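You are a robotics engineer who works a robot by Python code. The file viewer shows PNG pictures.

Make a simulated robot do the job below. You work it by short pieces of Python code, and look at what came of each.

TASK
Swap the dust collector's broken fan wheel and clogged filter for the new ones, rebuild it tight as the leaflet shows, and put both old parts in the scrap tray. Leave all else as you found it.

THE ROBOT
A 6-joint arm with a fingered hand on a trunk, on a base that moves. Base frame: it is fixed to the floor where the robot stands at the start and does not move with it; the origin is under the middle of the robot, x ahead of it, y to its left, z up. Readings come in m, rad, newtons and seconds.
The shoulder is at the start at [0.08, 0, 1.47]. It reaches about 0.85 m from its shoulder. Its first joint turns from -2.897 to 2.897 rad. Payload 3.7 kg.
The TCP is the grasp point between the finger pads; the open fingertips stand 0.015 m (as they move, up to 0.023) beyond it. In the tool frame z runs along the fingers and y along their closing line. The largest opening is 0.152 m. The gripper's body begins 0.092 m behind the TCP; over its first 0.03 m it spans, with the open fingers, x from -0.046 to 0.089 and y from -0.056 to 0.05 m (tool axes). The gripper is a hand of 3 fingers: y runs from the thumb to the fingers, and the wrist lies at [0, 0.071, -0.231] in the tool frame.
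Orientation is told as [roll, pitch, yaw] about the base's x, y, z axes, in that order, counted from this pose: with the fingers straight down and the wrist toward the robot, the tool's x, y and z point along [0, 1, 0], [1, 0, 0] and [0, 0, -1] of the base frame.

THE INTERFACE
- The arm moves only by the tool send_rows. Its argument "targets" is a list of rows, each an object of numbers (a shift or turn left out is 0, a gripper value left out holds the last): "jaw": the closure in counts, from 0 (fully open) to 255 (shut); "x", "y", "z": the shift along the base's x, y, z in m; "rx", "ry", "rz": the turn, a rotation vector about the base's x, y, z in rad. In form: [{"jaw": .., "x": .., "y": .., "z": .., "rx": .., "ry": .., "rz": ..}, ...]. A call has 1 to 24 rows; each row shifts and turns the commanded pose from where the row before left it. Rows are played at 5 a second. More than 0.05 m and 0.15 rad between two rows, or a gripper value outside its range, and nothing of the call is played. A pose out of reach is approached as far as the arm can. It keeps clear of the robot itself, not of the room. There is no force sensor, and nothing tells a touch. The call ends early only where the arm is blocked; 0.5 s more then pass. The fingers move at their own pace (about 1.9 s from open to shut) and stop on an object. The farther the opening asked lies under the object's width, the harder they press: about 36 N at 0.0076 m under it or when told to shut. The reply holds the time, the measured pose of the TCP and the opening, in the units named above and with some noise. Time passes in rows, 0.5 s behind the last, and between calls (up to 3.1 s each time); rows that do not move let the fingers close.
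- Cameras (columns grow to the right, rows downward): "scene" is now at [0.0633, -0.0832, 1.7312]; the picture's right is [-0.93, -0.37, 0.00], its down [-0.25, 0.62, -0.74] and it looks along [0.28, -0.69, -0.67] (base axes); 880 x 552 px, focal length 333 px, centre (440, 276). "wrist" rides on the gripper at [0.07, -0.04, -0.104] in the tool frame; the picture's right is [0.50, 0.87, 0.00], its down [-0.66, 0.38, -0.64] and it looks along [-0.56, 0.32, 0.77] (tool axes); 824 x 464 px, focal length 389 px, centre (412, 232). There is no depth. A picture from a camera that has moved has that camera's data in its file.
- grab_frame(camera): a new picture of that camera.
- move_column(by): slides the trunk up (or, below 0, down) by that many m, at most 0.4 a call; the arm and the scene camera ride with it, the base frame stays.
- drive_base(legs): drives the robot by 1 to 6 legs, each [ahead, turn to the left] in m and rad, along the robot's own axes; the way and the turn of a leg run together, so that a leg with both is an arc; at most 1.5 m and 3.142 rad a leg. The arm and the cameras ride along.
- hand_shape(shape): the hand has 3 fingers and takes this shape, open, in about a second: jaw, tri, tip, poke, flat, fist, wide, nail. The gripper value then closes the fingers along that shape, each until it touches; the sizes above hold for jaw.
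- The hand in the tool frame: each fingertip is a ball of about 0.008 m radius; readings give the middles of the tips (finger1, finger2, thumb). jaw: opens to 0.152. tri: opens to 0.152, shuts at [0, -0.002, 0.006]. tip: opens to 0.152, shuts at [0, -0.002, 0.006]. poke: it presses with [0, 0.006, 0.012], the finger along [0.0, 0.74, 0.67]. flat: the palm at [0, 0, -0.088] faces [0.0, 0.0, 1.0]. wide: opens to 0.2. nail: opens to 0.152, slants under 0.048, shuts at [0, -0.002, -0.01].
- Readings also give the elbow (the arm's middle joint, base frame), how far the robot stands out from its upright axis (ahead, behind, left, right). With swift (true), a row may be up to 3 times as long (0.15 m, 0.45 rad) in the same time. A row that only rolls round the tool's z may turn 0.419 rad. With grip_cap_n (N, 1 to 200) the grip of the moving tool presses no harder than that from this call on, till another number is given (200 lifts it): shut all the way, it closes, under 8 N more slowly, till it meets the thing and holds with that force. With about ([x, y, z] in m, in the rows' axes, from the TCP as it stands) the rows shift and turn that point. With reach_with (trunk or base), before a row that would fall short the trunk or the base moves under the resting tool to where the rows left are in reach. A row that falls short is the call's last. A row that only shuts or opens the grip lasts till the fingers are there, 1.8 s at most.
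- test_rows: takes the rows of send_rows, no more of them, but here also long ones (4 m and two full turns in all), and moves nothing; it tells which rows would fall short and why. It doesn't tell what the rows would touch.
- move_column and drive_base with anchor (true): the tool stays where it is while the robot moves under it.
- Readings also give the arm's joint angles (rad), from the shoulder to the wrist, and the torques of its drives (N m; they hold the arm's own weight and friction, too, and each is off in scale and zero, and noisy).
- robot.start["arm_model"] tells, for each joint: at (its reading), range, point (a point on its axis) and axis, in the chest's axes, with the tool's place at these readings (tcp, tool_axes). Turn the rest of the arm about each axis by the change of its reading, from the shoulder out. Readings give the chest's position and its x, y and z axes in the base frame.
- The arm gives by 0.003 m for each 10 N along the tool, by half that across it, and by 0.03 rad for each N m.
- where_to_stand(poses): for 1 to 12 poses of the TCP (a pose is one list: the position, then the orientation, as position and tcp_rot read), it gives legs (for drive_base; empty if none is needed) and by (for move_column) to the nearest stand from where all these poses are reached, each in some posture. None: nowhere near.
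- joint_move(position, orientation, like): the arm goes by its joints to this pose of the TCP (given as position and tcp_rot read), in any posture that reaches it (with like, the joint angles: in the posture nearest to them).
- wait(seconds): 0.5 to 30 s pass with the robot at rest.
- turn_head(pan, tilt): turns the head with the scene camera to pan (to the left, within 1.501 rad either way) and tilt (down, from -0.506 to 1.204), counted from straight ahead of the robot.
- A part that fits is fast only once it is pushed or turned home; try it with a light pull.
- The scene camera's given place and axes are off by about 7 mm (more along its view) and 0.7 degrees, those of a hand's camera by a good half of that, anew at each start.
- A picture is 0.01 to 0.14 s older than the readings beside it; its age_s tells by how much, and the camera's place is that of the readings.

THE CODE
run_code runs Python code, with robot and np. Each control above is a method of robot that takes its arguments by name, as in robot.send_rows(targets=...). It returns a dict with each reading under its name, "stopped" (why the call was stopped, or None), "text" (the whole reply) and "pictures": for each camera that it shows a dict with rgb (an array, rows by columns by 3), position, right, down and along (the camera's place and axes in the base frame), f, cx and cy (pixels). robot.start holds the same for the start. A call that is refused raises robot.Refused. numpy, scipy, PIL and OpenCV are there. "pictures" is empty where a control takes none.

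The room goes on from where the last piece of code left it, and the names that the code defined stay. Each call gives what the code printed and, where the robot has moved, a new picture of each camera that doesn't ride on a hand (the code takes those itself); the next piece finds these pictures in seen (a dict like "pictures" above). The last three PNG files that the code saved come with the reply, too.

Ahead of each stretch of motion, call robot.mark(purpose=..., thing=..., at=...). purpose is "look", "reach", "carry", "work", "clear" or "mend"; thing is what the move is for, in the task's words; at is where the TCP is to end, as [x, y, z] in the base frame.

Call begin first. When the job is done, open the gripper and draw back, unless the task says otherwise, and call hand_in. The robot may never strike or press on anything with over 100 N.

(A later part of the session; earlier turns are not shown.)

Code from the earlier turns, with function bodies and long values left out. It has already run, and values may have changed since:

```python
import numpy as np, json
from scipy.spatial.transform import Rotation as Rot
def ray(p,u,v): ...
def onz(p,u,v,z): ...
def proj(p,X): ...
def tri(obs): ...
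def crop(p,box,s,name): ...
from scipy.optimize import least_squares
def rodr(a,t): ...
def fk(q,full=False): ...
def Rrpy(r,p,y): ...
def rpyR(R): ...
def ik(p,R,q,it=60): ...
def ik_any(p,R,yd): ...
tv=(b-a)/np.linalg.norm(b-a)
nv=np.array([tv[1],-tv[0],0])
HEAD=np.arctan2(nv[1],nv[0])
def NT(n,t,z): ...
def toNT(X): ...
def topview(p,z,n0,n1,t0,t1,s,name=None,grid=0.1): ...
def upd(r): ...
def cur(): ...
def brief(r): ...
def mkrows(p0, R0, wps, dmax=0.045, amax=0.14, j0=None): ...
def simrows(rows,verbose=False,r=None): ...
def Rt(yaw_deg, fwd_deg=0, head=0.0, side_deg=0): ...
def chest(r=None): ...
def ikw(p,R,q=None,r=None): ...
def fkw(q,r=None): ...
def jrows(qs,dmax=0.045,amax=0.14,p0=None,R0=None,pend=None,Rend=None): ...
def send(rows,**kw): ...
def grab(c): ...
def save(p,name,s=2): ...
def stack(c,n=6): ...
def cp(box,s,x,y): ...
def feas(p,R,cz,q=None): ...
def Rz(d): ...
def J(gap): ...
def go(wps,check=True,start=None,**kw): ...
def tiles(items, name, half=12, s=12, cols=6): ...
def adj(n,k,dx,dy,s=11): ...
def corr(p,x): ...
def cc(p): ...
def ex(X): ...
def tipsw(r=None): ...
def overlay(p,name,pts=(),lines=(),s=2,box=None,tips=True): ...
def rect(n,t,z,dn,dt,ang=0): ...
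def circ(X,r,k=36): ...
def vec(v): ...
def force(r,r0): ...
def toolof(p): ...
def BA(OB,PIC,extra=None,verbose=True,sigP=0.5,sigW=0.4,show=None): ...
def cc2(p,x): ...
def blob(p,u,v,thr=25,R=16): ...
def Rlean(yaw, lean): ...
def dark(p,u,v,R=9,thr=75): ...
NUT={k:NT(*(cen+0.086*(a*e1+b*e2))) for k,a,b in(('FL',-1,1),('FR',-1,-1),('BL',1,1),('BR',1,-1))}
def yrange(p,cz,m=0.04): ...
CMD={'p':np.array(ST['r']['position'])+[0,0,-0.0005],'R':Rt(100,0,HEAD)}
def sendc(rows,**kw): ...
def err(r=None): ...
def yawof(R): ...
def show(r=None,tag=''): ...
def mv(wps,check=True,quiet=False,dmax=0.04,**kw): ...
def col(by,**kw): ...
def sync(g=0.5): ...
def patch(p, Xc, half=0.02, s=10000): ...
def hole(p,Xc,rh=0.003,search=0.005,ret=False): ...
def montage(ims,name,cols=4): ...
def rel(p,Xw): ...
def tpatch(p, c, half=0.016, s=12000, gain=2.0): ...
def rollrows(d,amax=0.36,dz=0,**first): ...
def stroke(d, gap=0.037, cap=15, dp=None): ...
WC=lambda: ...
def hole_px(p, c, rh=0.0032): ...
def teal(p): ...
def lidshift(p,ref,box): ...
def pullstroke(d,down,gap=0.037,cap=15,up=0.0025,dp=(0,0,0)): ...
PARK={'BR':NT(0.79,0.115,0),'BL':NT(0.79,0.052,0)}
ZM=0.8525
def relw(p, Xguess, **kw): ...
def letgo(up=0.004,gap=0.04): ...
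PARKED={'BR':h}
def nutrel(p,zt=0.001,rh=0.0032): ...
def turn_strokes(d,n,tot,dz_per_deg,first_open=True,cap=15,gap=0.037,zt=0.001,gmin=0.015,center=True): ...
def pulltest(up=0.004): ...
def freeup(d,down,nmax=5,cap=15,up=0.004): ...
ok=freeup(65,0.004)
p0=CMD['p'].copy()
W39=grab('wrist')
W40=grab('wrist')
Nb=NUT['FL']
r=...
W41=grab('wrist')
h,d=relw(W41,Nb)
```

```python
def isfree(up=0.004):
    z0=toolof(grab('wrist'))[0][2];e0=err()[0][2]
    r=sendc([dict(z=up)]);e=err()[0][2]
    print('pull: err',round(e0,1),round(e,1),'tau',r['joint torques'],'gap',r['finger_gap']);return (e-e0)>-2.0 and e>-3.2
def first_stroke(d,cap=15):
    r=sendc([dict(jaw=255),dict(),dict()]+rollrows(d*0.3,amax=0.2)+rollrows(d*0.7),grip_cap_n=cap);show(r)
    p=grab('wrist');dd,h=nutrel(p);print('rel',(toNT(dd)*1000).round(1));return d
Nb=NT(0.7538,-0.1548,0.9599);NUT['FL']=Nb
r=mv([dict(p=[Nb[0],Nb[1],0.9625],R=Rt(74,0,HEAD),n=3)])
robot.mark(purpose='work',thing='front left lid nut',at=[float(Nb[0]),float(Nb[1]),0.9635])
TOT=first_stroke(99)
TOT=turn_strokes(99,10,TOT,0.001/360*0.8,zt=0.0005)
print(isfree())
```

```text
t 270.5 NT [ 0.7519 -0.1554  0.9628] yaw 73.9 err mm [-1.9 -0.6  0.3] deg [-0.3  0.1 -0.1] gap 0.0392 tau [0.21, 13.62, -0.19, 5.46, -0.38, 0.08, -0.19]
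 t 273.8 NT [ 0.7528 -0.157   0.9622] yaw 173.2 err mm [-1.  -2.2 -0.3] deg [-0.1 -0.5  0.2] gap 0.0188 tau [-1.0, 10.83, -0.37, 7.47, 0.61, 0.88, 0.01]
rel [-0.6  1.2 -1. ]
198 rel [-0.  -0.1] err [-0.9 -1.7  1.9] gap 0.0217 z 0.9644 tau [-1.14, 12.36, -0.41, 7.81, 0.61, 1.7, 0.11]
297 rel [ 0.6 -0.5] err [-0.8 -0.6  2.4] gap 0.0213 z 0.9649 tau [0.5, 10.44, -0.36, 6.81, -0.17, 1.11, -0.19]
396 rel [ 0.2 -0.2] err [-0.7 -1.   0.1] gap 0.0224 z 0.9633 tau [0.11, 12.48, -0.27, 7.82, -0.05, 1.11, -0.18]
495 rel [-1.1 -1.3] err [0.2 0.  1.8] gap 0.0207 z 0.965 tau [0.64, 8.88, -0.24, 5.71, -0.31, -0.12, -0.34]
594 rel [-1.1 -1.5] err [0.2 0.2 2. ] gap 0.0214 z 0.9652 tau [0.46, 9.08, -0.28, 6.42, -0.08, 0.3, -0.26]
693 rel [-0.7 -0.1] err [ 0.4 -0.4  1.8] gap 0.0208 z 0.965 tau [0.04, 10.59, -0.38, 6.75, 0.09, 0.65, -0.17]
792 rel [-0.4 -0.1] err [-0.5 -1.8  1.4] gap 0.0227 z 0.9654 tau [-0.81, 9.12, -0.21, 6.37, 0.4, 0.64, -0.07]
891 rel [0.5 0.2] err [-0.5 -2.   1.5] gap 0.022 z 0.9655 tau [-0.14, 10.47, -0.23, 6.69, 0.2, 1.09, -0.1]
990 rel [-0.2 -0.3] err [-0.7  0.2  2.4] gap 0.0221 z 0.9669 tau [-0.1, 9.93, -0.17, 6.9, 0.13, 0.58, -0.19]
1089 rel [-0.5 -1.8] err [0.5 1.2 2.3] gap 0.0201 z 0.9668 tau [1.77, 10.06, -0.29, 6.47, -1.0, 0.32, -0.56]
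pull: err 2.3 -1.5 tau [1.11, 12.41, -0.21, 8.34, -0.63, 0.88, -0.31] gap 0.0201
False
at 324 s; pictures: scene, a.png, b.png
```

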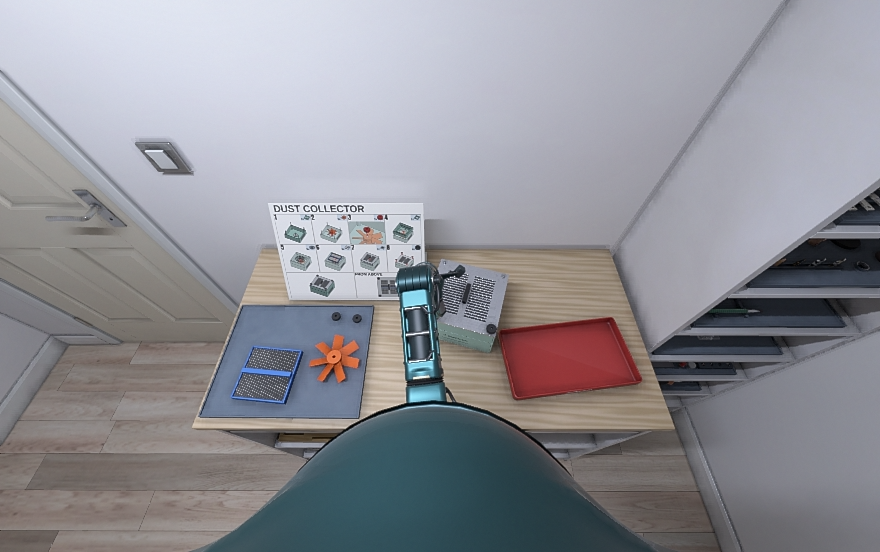

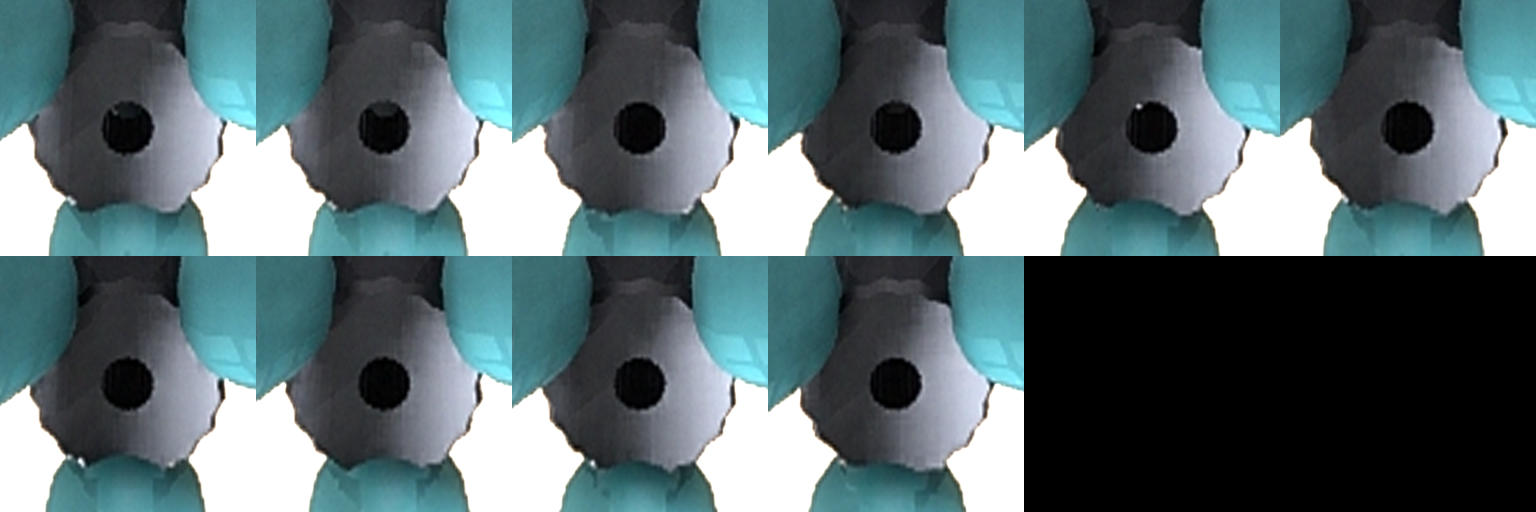

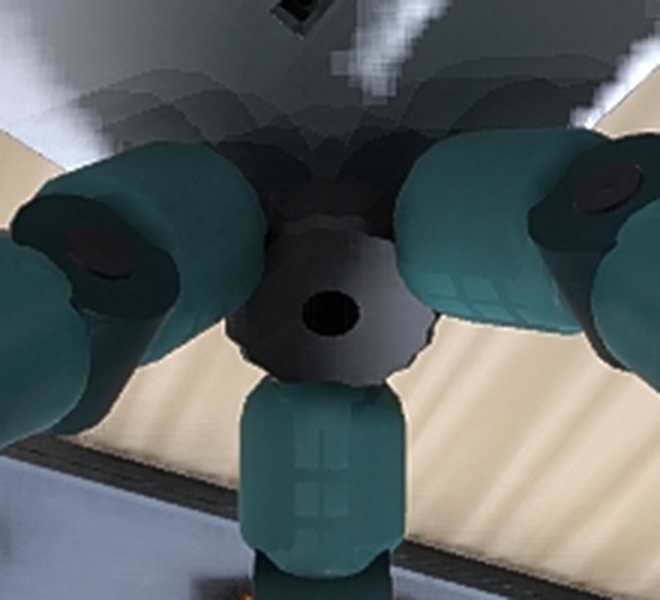

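```python
def onemore(d,down,cap=15):
    r=sendc([dict(jaw=J(0.037)),dict(z=-down)]+rollrows(-d)+[dict(jaw=255)]+rollrows(d),grip_cap_n=cap);return isfree()
print(onemore(99,0.005))
P11=stack('scene',3)
topview(cc(P11),0.845,0.48,0.88,-0.2,0.45,2000,'a.png',grid=0.05);crop(grab('wrist'),(300,110,520,310),3,'b.png')
```

```text
pull: err 1.8 0.8 tau [0.8, 11.37, -0.41, 6.37, -0.63, 1.14, -0.32] gap 0.0197
True
at 330 s; pictures: scene, a.png, b.png
```

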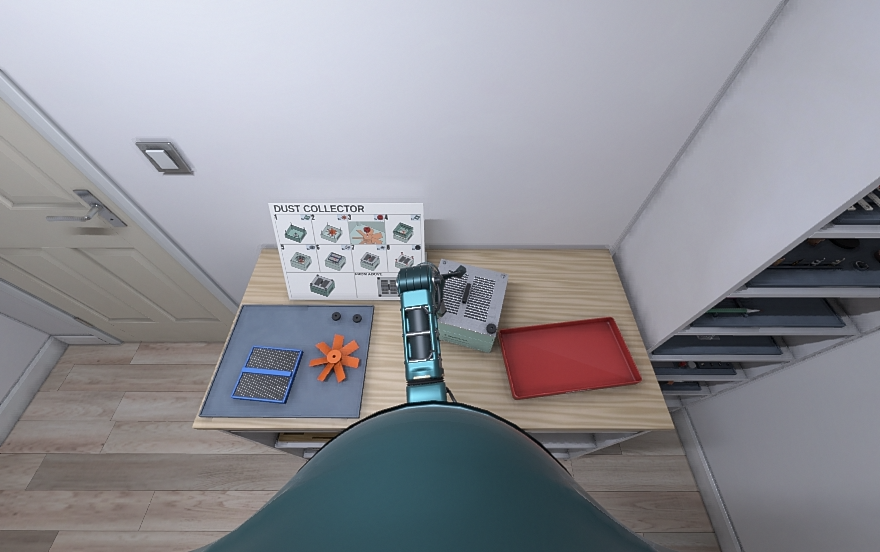

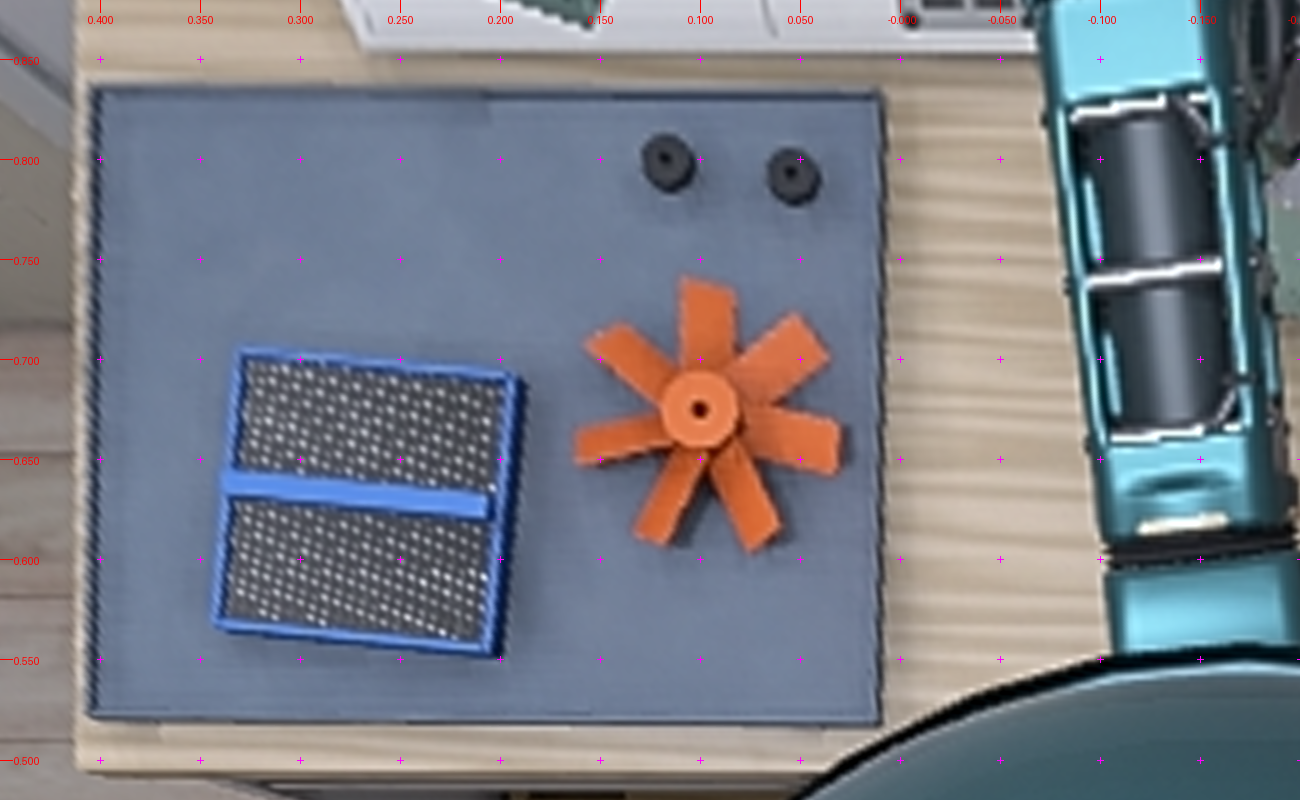

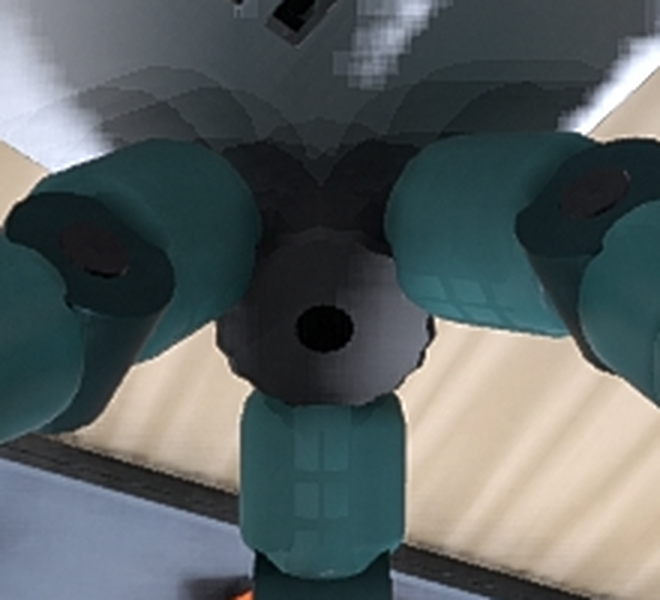

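```python
PARK.update(FL=NT(0.565,0.148,0),FR=NT(0.565,0.088,0))
robot.mark(purpose='carry',thing='front left lid nut',at=list(map(float,PARK['FL']+[0,0,ZM])))
p0=CMD['p'].copy()
r=mv([dict(p=p0+[0,0,0.012],n=2),dict(p=p0+NT(-0.015,0.015,0.026),n=1),dict(p=NT(0.66,-0.02,0.975),R=Rt(160,0,HEAD)),dict(p=NT(0.58,0.11,0.92),R=Rt(135,0,HEAD)),dict(p=PARK['FL']+[0,0,0.868],R=Rt(125,0,HEAD),n=3),dict(p=PARK['FL']+[0,0,ZM-0.001],n=3)],dmax=0.045)
W42=grab('wrist');save(W42,'a.png',1)
assert r['finger_gap']>0.015
robot.mark(purpose='clear',thing='front left lid nut',at=list(map(float,PARK['FL']+[0,0,0.885])))
letgo(0.002)
r=mv([dict(p=PARK['FL']+[0,0,0.885],n=2)],quiet=True);W43=grab('wrist')
h,d=relw(W43,PARK['FL']+[0,0,0.851]);PARKED['FL']=h;print('parked',toNT(h))
Nb=NUT['FR']
robot.mark(purpose='reach',thing='front right lid nut',at=[float(Nb[0]),float(Nb[1]),0.9625])
r=mv([dict(p=NT(0.585,0.09,0.93),R=Rt(125,0,HEAD)),dict(p=NT(0.64,-0.08,0.985),R=Rt(115,0,HEAD)),dict(p=NT(0.69,-0.27,0.995),R=Rt(82,0,HEAD)),dict(p=[Nb[0],Nb[1],0.985],R=Rt(69,0,HEAD),n=3)],dmax=0.045)
W44=grab('wrist');h,d=relw(W44,Nb);print(toNT(h),toNT(CMD['p']+d));overlay(W44,'b.png',pts=[h],lines=[circ(h,0.013)],s=1.5)
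```

```text
t 334.5 NT [0.5655 0.1471 0.8546] yaw 125.2 err mm [ 0.5 -0.9  3.1] deg [-0.4 -0.3  0.2] gap 0.0196 tau [0.05, 13.04, -0.28, 4.8, -0.42, -0.15, -0.16]
parked [0.5654 0.1485 0.851 ]
 t 340.2 NT [ 0.7006 -0.319   0.9853] yaw 68.8 err mm [-1.8 -0.2  0.3] deg [-0.2  0.2 -0.2] gap 0.0411 tau [0.22, 11.92, -0.34, 5.23, -0.43, 0.3, -0.14]
[ 0.7047 -0.3225  0.9599] [ 0.7061 -0.3206  0.96  ]
at 340 s; pictures: scene, a.png, b.png
```

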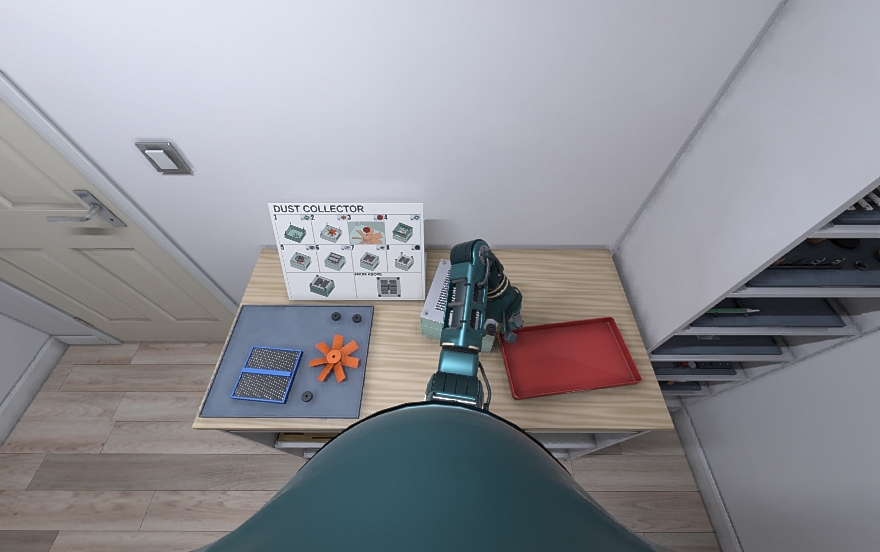

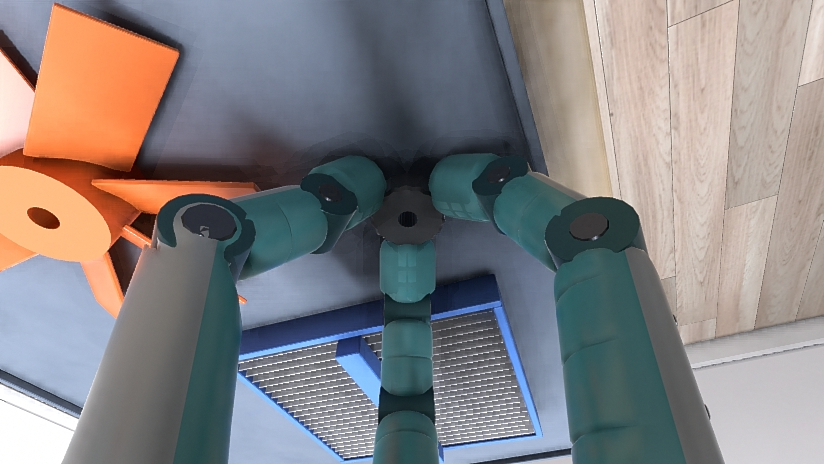

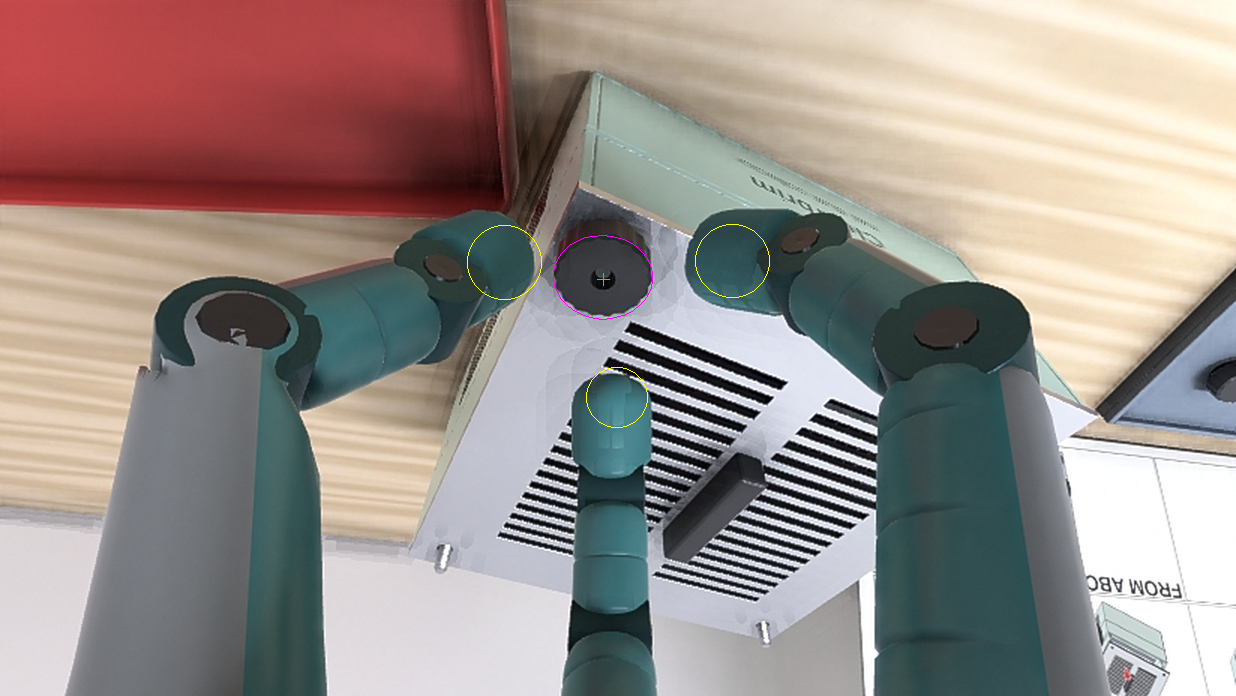

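```python
Nb=NT(0.7052,-0.3208,0.9599);NUT['FR']=Nb
r=mv([dict(p=[Nb[0],Nb[1],0.962],R=Rt(58,0,HEAD),n=3)])
robot.mark(purpose='work',thing='front right lid nut',at=[float(Nb[0]),float(Nb[1]),0.9635])
TOT=first_stroke(94)
TOT=turn_strokes(94,11,TOT,0.001/360*0.6,zt=0.0005)
ok=isfree();print(ok)
if not ok: print(onemore(94,0.004))
```

```text
t 341.1 NT [ 0.7041 -0.3202  0.9634] yaw 58.1 err mm [-1.1  0.6  1.4] deg [-0.1  0.1  0.1] gap 0.0411 tau [-0.12, 11.37, -0.21, 5.51, -0.43, 0.18, -0.16]
 t 344.4 NT [ 0.7013 -0.3197  0.9636] yaw 151.8 err mm [-3.9  1.1  1.6] deg [-0.5  0.1 -0.2] gap 0.0211 tau [0.33, 12.26, -0.38, 7.41, -0.04, 2.5, -0.04]
rel [ 1.5 -1.1 -1. ]
188 rel [ 0.7 -2.4] err [-3.4  0.8  1.1] gap 0.023 z 0.9631 tau [0.9, 12.2, -0.22, 8.03, -0.48, 2.29, -0.27]
282 rel [ 0.7 -1.1] err [-2.3 -0.3  1.4] gap 0.019 z 0.9637 tau [-1.23, 11.28, -0.25, 7.28, 0.91, 1.96, 0.23]
376 rel [ 2.2 -1.4] err [-3.2 -0.5  0.4] gap 0.0243 z 0.9627 tau [-0.97, 13.35, -0.26, 8.66, 0.45, 2.83, 0.15]
470 rel [ 2.1 -0.6] err [-2.  -2.1  2.1] gap 0.0199 z 0.9647 tau [-2.26, 10.33, -0.3, 6.95, 1.3, 1.05, 0.36]
564 rel [1.7 1.2] err [ 0.1 -2.1  2. ] gap 0.017 z 0.9648 tau [-2.03, 9.43, -0.12, 7.09, 1.21, 1.13, 0.27]
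658 rel [1.4 0.2] err [-0.6 -1.1  2.1] gap 0.0205 z 0.9649 tau [-1.32, 10.01, -0.36, 6.98, 0.89, 1.37, 0.19]
752 rel [3.2 1.1] err [-2.1 -1.7  1.3] gap 0.0225 z 0.9641 tau [-2.32, 10.97, -0.25, 6.9, 1.15, 1.37, 0.29]
846 rel [0.7 2.8] err [ 0.7 -2.5  0.3] gap 0.021 z 0.9636 tau [-1.68, 8.65, -0.34, 6.82, 1.11, 0.63, 0.22]
940 rel [2.8 2.5] err [-1.6 -2.   1.3] gap 0.0215 z 0.9646 tau [-1.84, 9.86, -0.31, 7.43, 1.08, 1.22, 0.24]
1034 rel [0.5 1.4] err [ 2.3 -2.   2.4] gap 0.0217 z 0.966 tau [-0.93, 9.19, -0.3, 6.66, 0.49, 0.45, -0.02]
1128 rel [-0.6  3. ] err [ 0.9 -0.7  0.8] gap 0.0194 z 0.9645 tau [-0.18, 9.19, -0.31, 6.45, 0.22, 0.57, -0.14]
pull: err 0.8 -3.7 tau [0.27, 10.27, -0.26, 8.18, -0.17, 0.67, -0.28] gap 0.0194
False
pull: err 3.6 1.6 tau [0.85, 7.16, -0.31, 5.75, -0.56, -0.06, -0.43] gap 0.0182
False
at 403 s; pictures: scene, a.png, b.png
```

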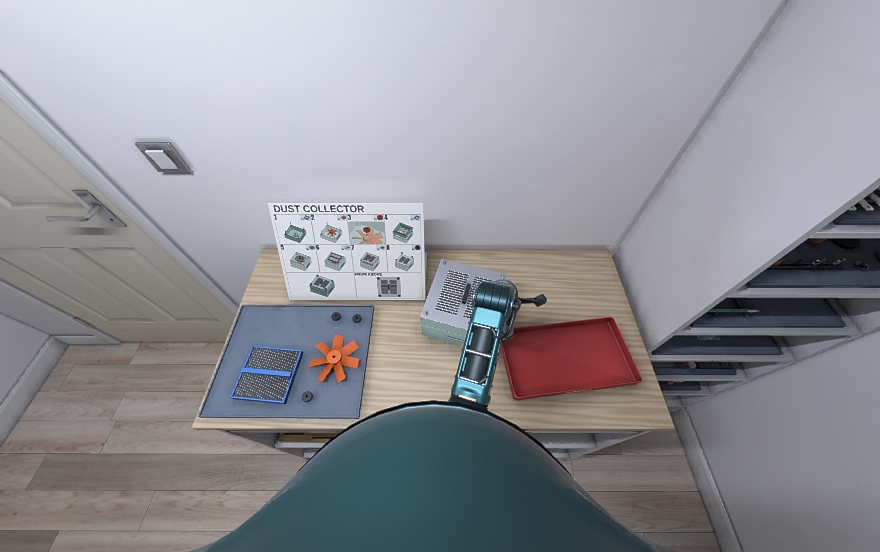

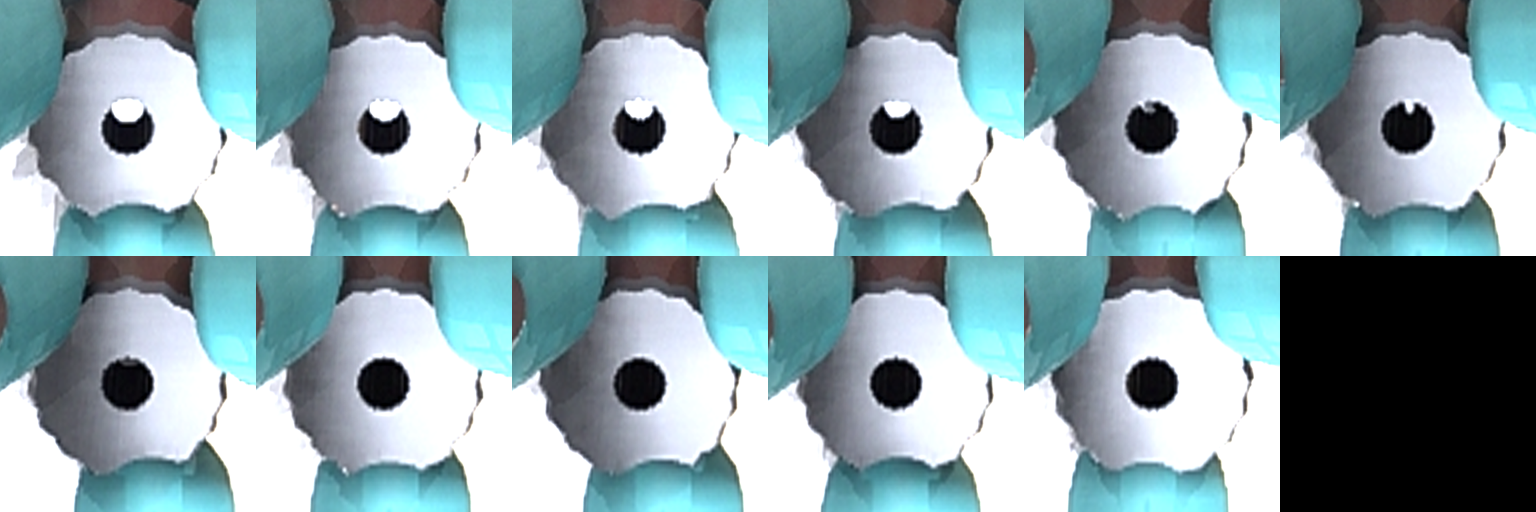

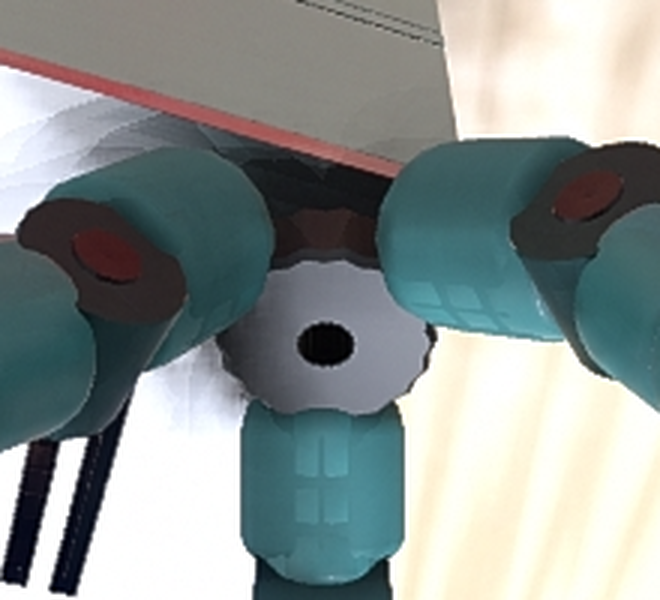

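```python
print(isfree());crop(grab('wrist'),(300,110,520,310),3,'b.png')
```

```text
pull: err 1.6 3.4 tau [-0.59, 9.33, -0.07, 5.93, -0.15, 0.88, -0.13] gap 0.0188
True
at 405 s; pictures: scene, b.png
```

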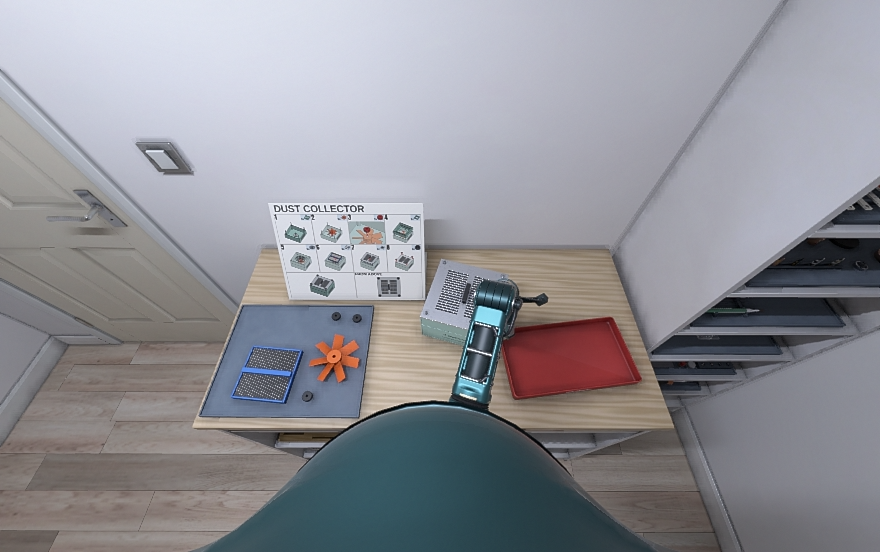

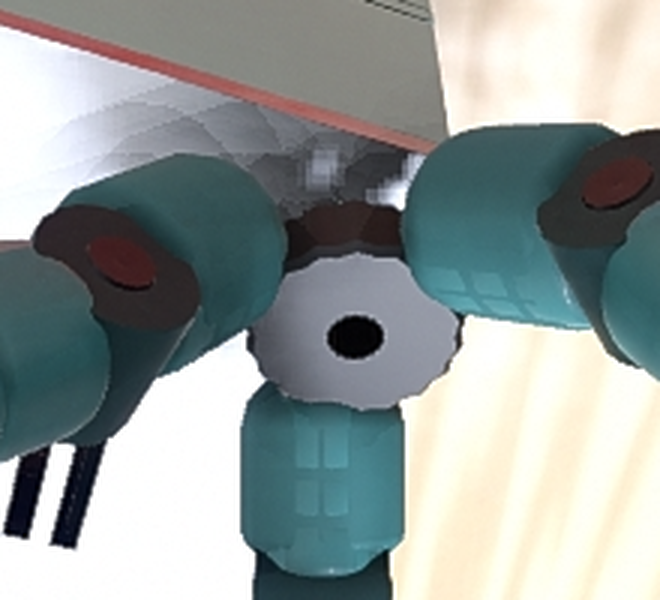

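```python
robot.mark(purpose='carry',thing='front right lid nut',at=list(map(float,PARK['FR']+[0,0,ZM])))
p0=CMD['p'].copy()
r=mv([dict(p=p0+[0,0,0.010],n=1),dict(p=p0+NT(-0.02,0.02,0.018),n=1),dict(p=NT(0.62,-0.15,0.975),R=Rt(148,0,HEAD)),dict(p=NT(0.575,0.04,0.92),R=Rt(132,0,HEAD)),dict(p=PARK['FR']+[0,0,0.868],R=Rt(125,0,HEAD),n=3),dict(p=PARK['FR']+[0,0,ZM-0.002],n=3)],dmax=0.045)
W45=grab('wrist');save(W45,'a.png',1)
assert r['finger_gap']>0.015
robot.mark(purpose='clear',thing='front right lid nut',at=list(map(float,PARK['FR']+[0,0,0.885])))
letgo(0.002)
r=mv([dict(p=PARK['FR']+[0,0,0.885],n=2)]);W46=grab('wrist')
h,d=relw(W46,PARK['FR']+[0,0,0.851],search=0.007);PARKED['FR']=h;print('parked',toNT(h))
robot.mark(purpose='reach',thing='lid handle',at=list(map(float,NT(0.812,-0.258,0.962))))
r=mv([dict(p=NT(0.59,0.04,0.93),R=Rt(125,0,HEAD)),dict(p=NT(0.68,-0.10,0.995),R=Rt(110,0,HEAD),jaw=J(0.05)),dict(p=NT(0.78,-0.23,1.01),R=Rt(82,0,HEAD)),dict(p=NT(0.811,-0.258,1.0),R=Rt(73,0,HEAD),n=3)],dmax=0.045)
W47=grab('wrist');overlay(W47,'b.png',lines=[rect(0.811,-0.263,0.96,0.03,0.006,-17.2),rect(0.811,-0.263,0.9465,0.0985,0.0985,-17.2)],s=2)
```

```text
t 408.6 NT [0.5656 0.0873 0.8529] yaw 124.9 err mm [ 0.6 -0.7  2.4] deg [-0.2 -0.2 -0.1] gap 0.0189 tau [0.29, 9.53, -0.35, 4.04, -0.11, 0.43, -0.03]
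 t 411.4 NT [0.564  0.0869 0.8864] yaw 125.0 err mm [-1.  -1.1  1.4] deg [-0.2 -0.2  0. ] gap 0.0415 tau [0.11, 10.6, -0.1, 4.75, -0.48, 0.09, -0.18]
parked [0.5646 0.0912 0.851 ]
 t 414.6 NT [ 0.809  -0.2586  1.0025] yaw 73.0 err mm [-2.  -0.6  2.5] deg [-0.1  0.1  0. ] gap 0.0507 tau [-0.36, 15.26, -0.31, 5.63, -0.59, 0.04, -0.23]
at 415 s; pictures: scene, a.png, b.png
```

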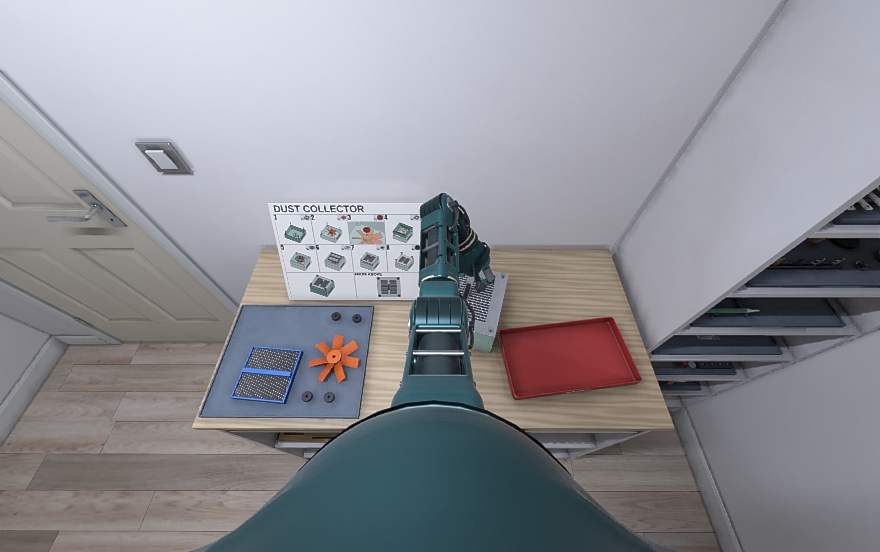

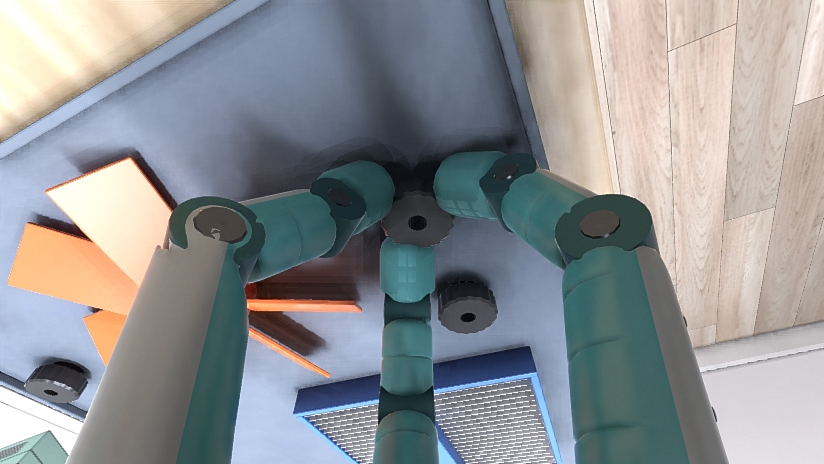

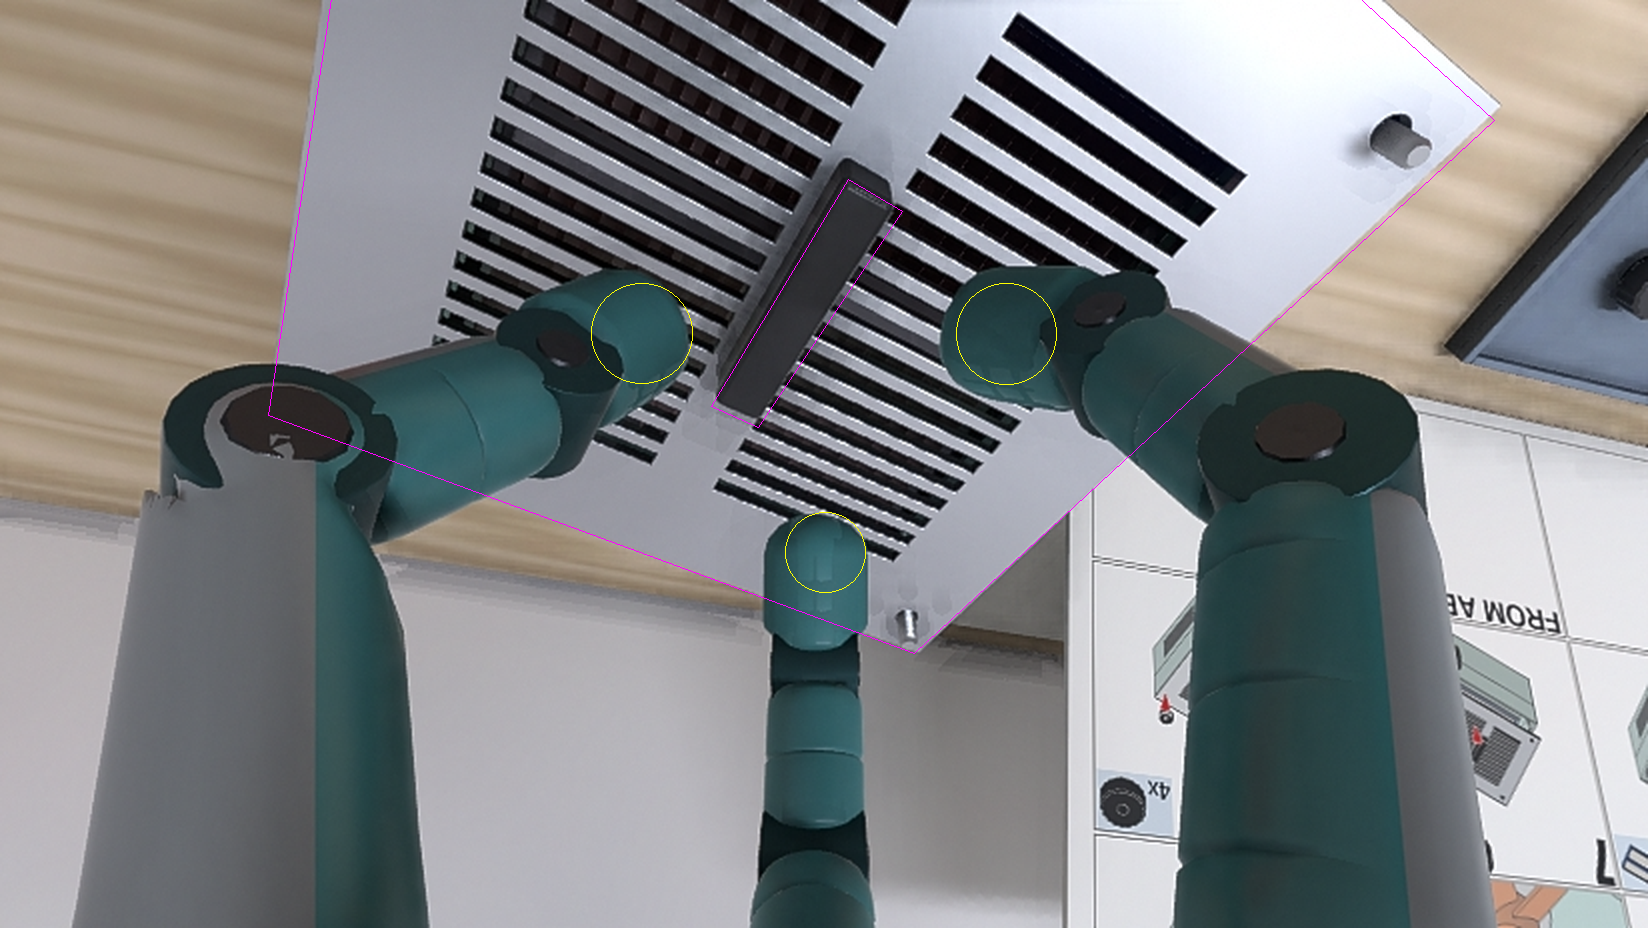

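```python
CMD['p']=CMD['p']+NT(-0.0012,-0.0006,0.0017)
tg=NT(0.8113,-0.2578,0.9622)
r=mv([dict(p=tg+[0,0,0.012],n=2,jaw=J(0.044)),dict(p=tg,n=3)]);r0=r
r=sendc([dict(jaw=255),dict(),dict()],grip_cap_n=10);show(r);print(r['fingertips'],force(r,r0))
W48=grab('wrist')
robot.mark(purpose='carry',thing='lid',at=list(map(float,NT(0.587,-0.252,0.852))))
r=sendc([dict(z=0.004)]*2+[dict(z=0.007)]*2);show(r);print(r['fingertips'],force(r,r0))
W49=grab('wrist');save(W48,'a.png',1.5);save(W49,'b.png',1.5)
```

```text
t 415.9 NT [ 0.8121 -0.2569  0.9627] yaw 73.0 err mm [0.8 0.9 0.5] deg [-0.1  0.1  0. ] gap 0.0444 tau [0.02, 16.21, -0.37, 5.58, -0.48, 0.07, -0.16]
 t 418.0 NT [ 0.8135 -0.2576  0.9626] yaw 73.2 err mm [2.2 0.2 0.4] deg [-0.2  0.1  0.2] gap 0.0149 tau [0.78, 14.51, -0.35, 4.22, -0.71, -0.36, -0.24]
[[0.0118, 0.0074, 0.0064], [-0.0093, 0.005, 0.0079], [-0.0004, -0.0211, 0.0067]] [-1.7888 -1.7034 -2.3074]
 t 419.3 NT [ 0.8114 -0.2573  0.9832] yaw 73.3 err mm [ 0.1  0.5 -1. ] deg [ 0.1 -0.   0.3] gap 0.014 tau [0.16, 16.62, -0.31, 5.64, -0.86, -0.38, -0.3]
[[0.0073, 0.0036, 0.003], [-0.0062, 0.0048, 0.0049], [-0.0002, -0.0202, 0.0066]] [-1.8375 -0.7305  2.7303]
at 419 s; pictures: scene, a.png, b.png
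```

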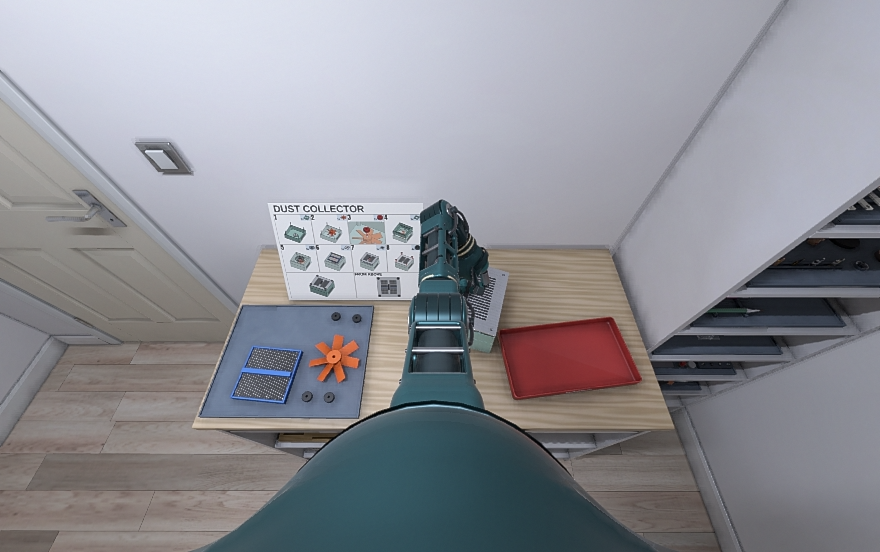

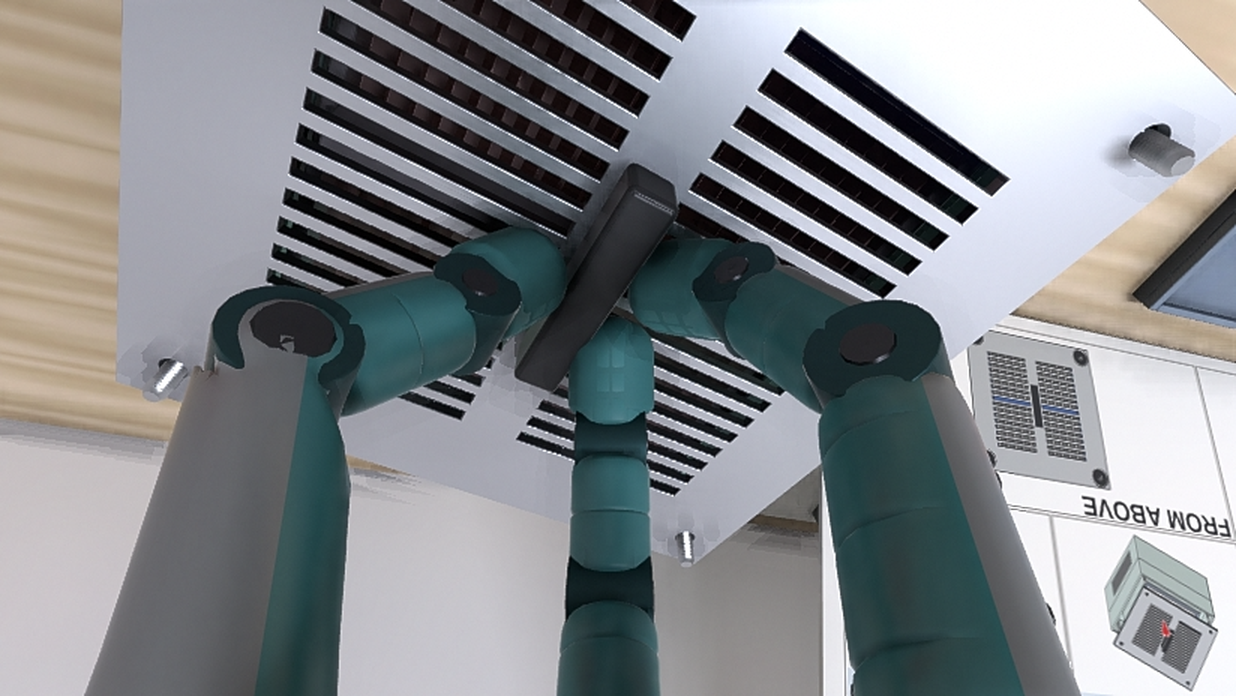

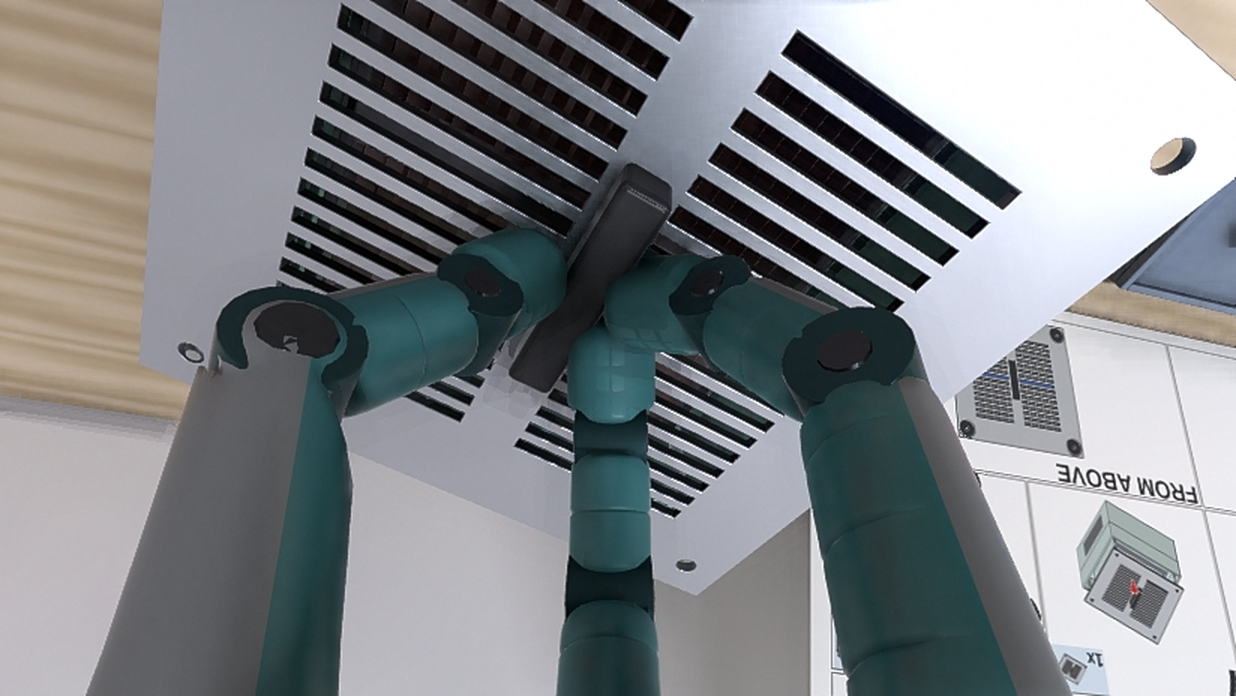

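```python
def fitpose(p,model,uv,R0,t0):
    w=cc(p) if 'age_s' in p else p
    def res(x): return (proj(w,np.array(model)@(Rot.from_rotvec(x[3:]).as_matrix()@R0).T+t0+x[:3])-np.array(uv)).ravel()
    s=least_squares(res,np.zeros(6),x_scale=[.001]*3+[.01]*3)
    return t0+s.x[:3],Rot.from_rotvec(s.x[3:]).as_matrix()@R0,s.fun.round(1)
BNT=np.stack([nv,tv,[0,0,1]],1)
def Rc(ang): return BNT@Rz(ang)
def desc(t,R): 
    M=BNT.T@R;return 'pos %s ang %.1f tilt(front up, left up) %.1f %.1f'%(toNT(t),np.degrees(np.arctan2(M[1,0],M[0,0])),-np.degrees(M[2,0]),np.degrees(M[2,1]))
W50=grab('wrist');save(W50,'a.png',1.5)
mod=[[-.086,.086,0],[.086,.086,0],[.086,-.086,0],[.0985,.0985,0],[.0985,-.0985,0],[0.0665,0.009,0],[-0.0665,0.009,0],[-0.0665,0.0675,0]]
uv=np.array([[1172,156],[685,565],[190,353],[698,596],[140,359],[515,448],[797,31],[1021,191]])/1.5
t,R,rs=fitpose(W49,mod,uv,Rc(-17),NT(0.81,-0.263,0.967));print(desc(t,R),rs)
uv=np.array([[1150,143],[685,545],[160,375],[695,567],[116,379],[517,438],[800,28],[1010,178]])/1.5
t,R,rs=fitpose(W48,mod[3:],uv[3:],Rc(-17),NT(0.81,-0.263,0.947));print(desc(t,R),rs)
```

```text
pos [ 0.8095 -0.264   0.9656] ang -16.7 tilt(front up, left up) -1.2 6.5 [ 0.1  0.6  0.4  1.2 -0.1 -0.3 -2.1 -1.   1.5  2.1 -1.4 -0.5  1.1 -1.1 -0.4 -0.5]
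pos [ 0.8107 -0.2626  0.9457] ang -16.8 tilt(front up, left up) -0.5 0.3 [-1.5 -0.9  1.7  0.4 -2.   2.4  1.3 -1.1 -0.6 -0.2]
at 419 s; pictures: a.png
```

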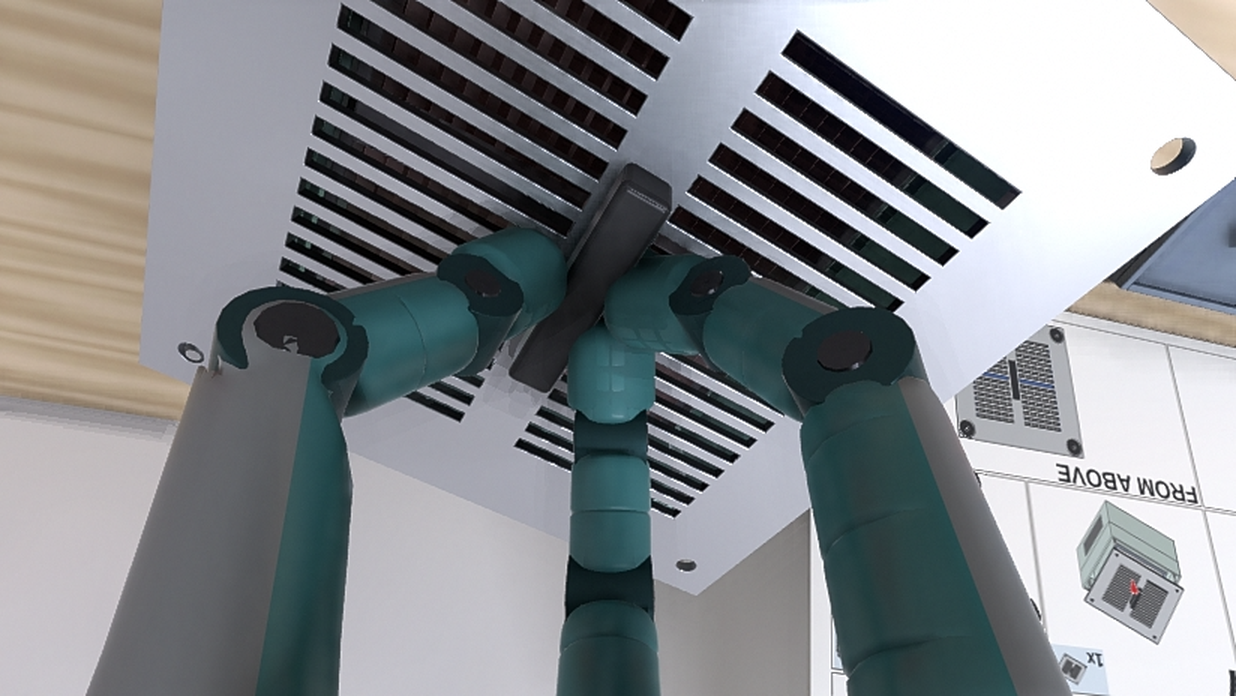

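```python
def rot_about(rv,c):
    Rm=Rot.from_rotvec(rv).as_matrix();return dict(p=c+Rm@(CMD['p']-c),R=Rm@CMD['R'])
E1=NT(np.cos(np.radians(-17)),np.sin(np.radians(-17)),0)
w=rot_about(-np.radians(6)*E1,NT(0.8095,-0.264,0.9656));w['p']=w['p']+[0,0,0.010];w['n']=4
r=mv([w]);print(r['fingertips'])
W51=grab('wrist');save(W51,'a.png',1.5)
```

```text
t 420.6 NT [ 0.813  -0.2561  0.9936] yaw 73.1 err mm [ 1.2 -0.1  0.2] deg [-0.1  0.2  0.1] gap 0.0139 tau [-0.61, 17.28, -0.25, 5.88, -0.9, -0.16, -0.16]
[[0.0073, 0.0036, 0.003], [-0.0057, 0.0034, 0.005], [-0.0002, -0.0202, 0.0066]]
at 421 s; pictures: scene, a.png
```

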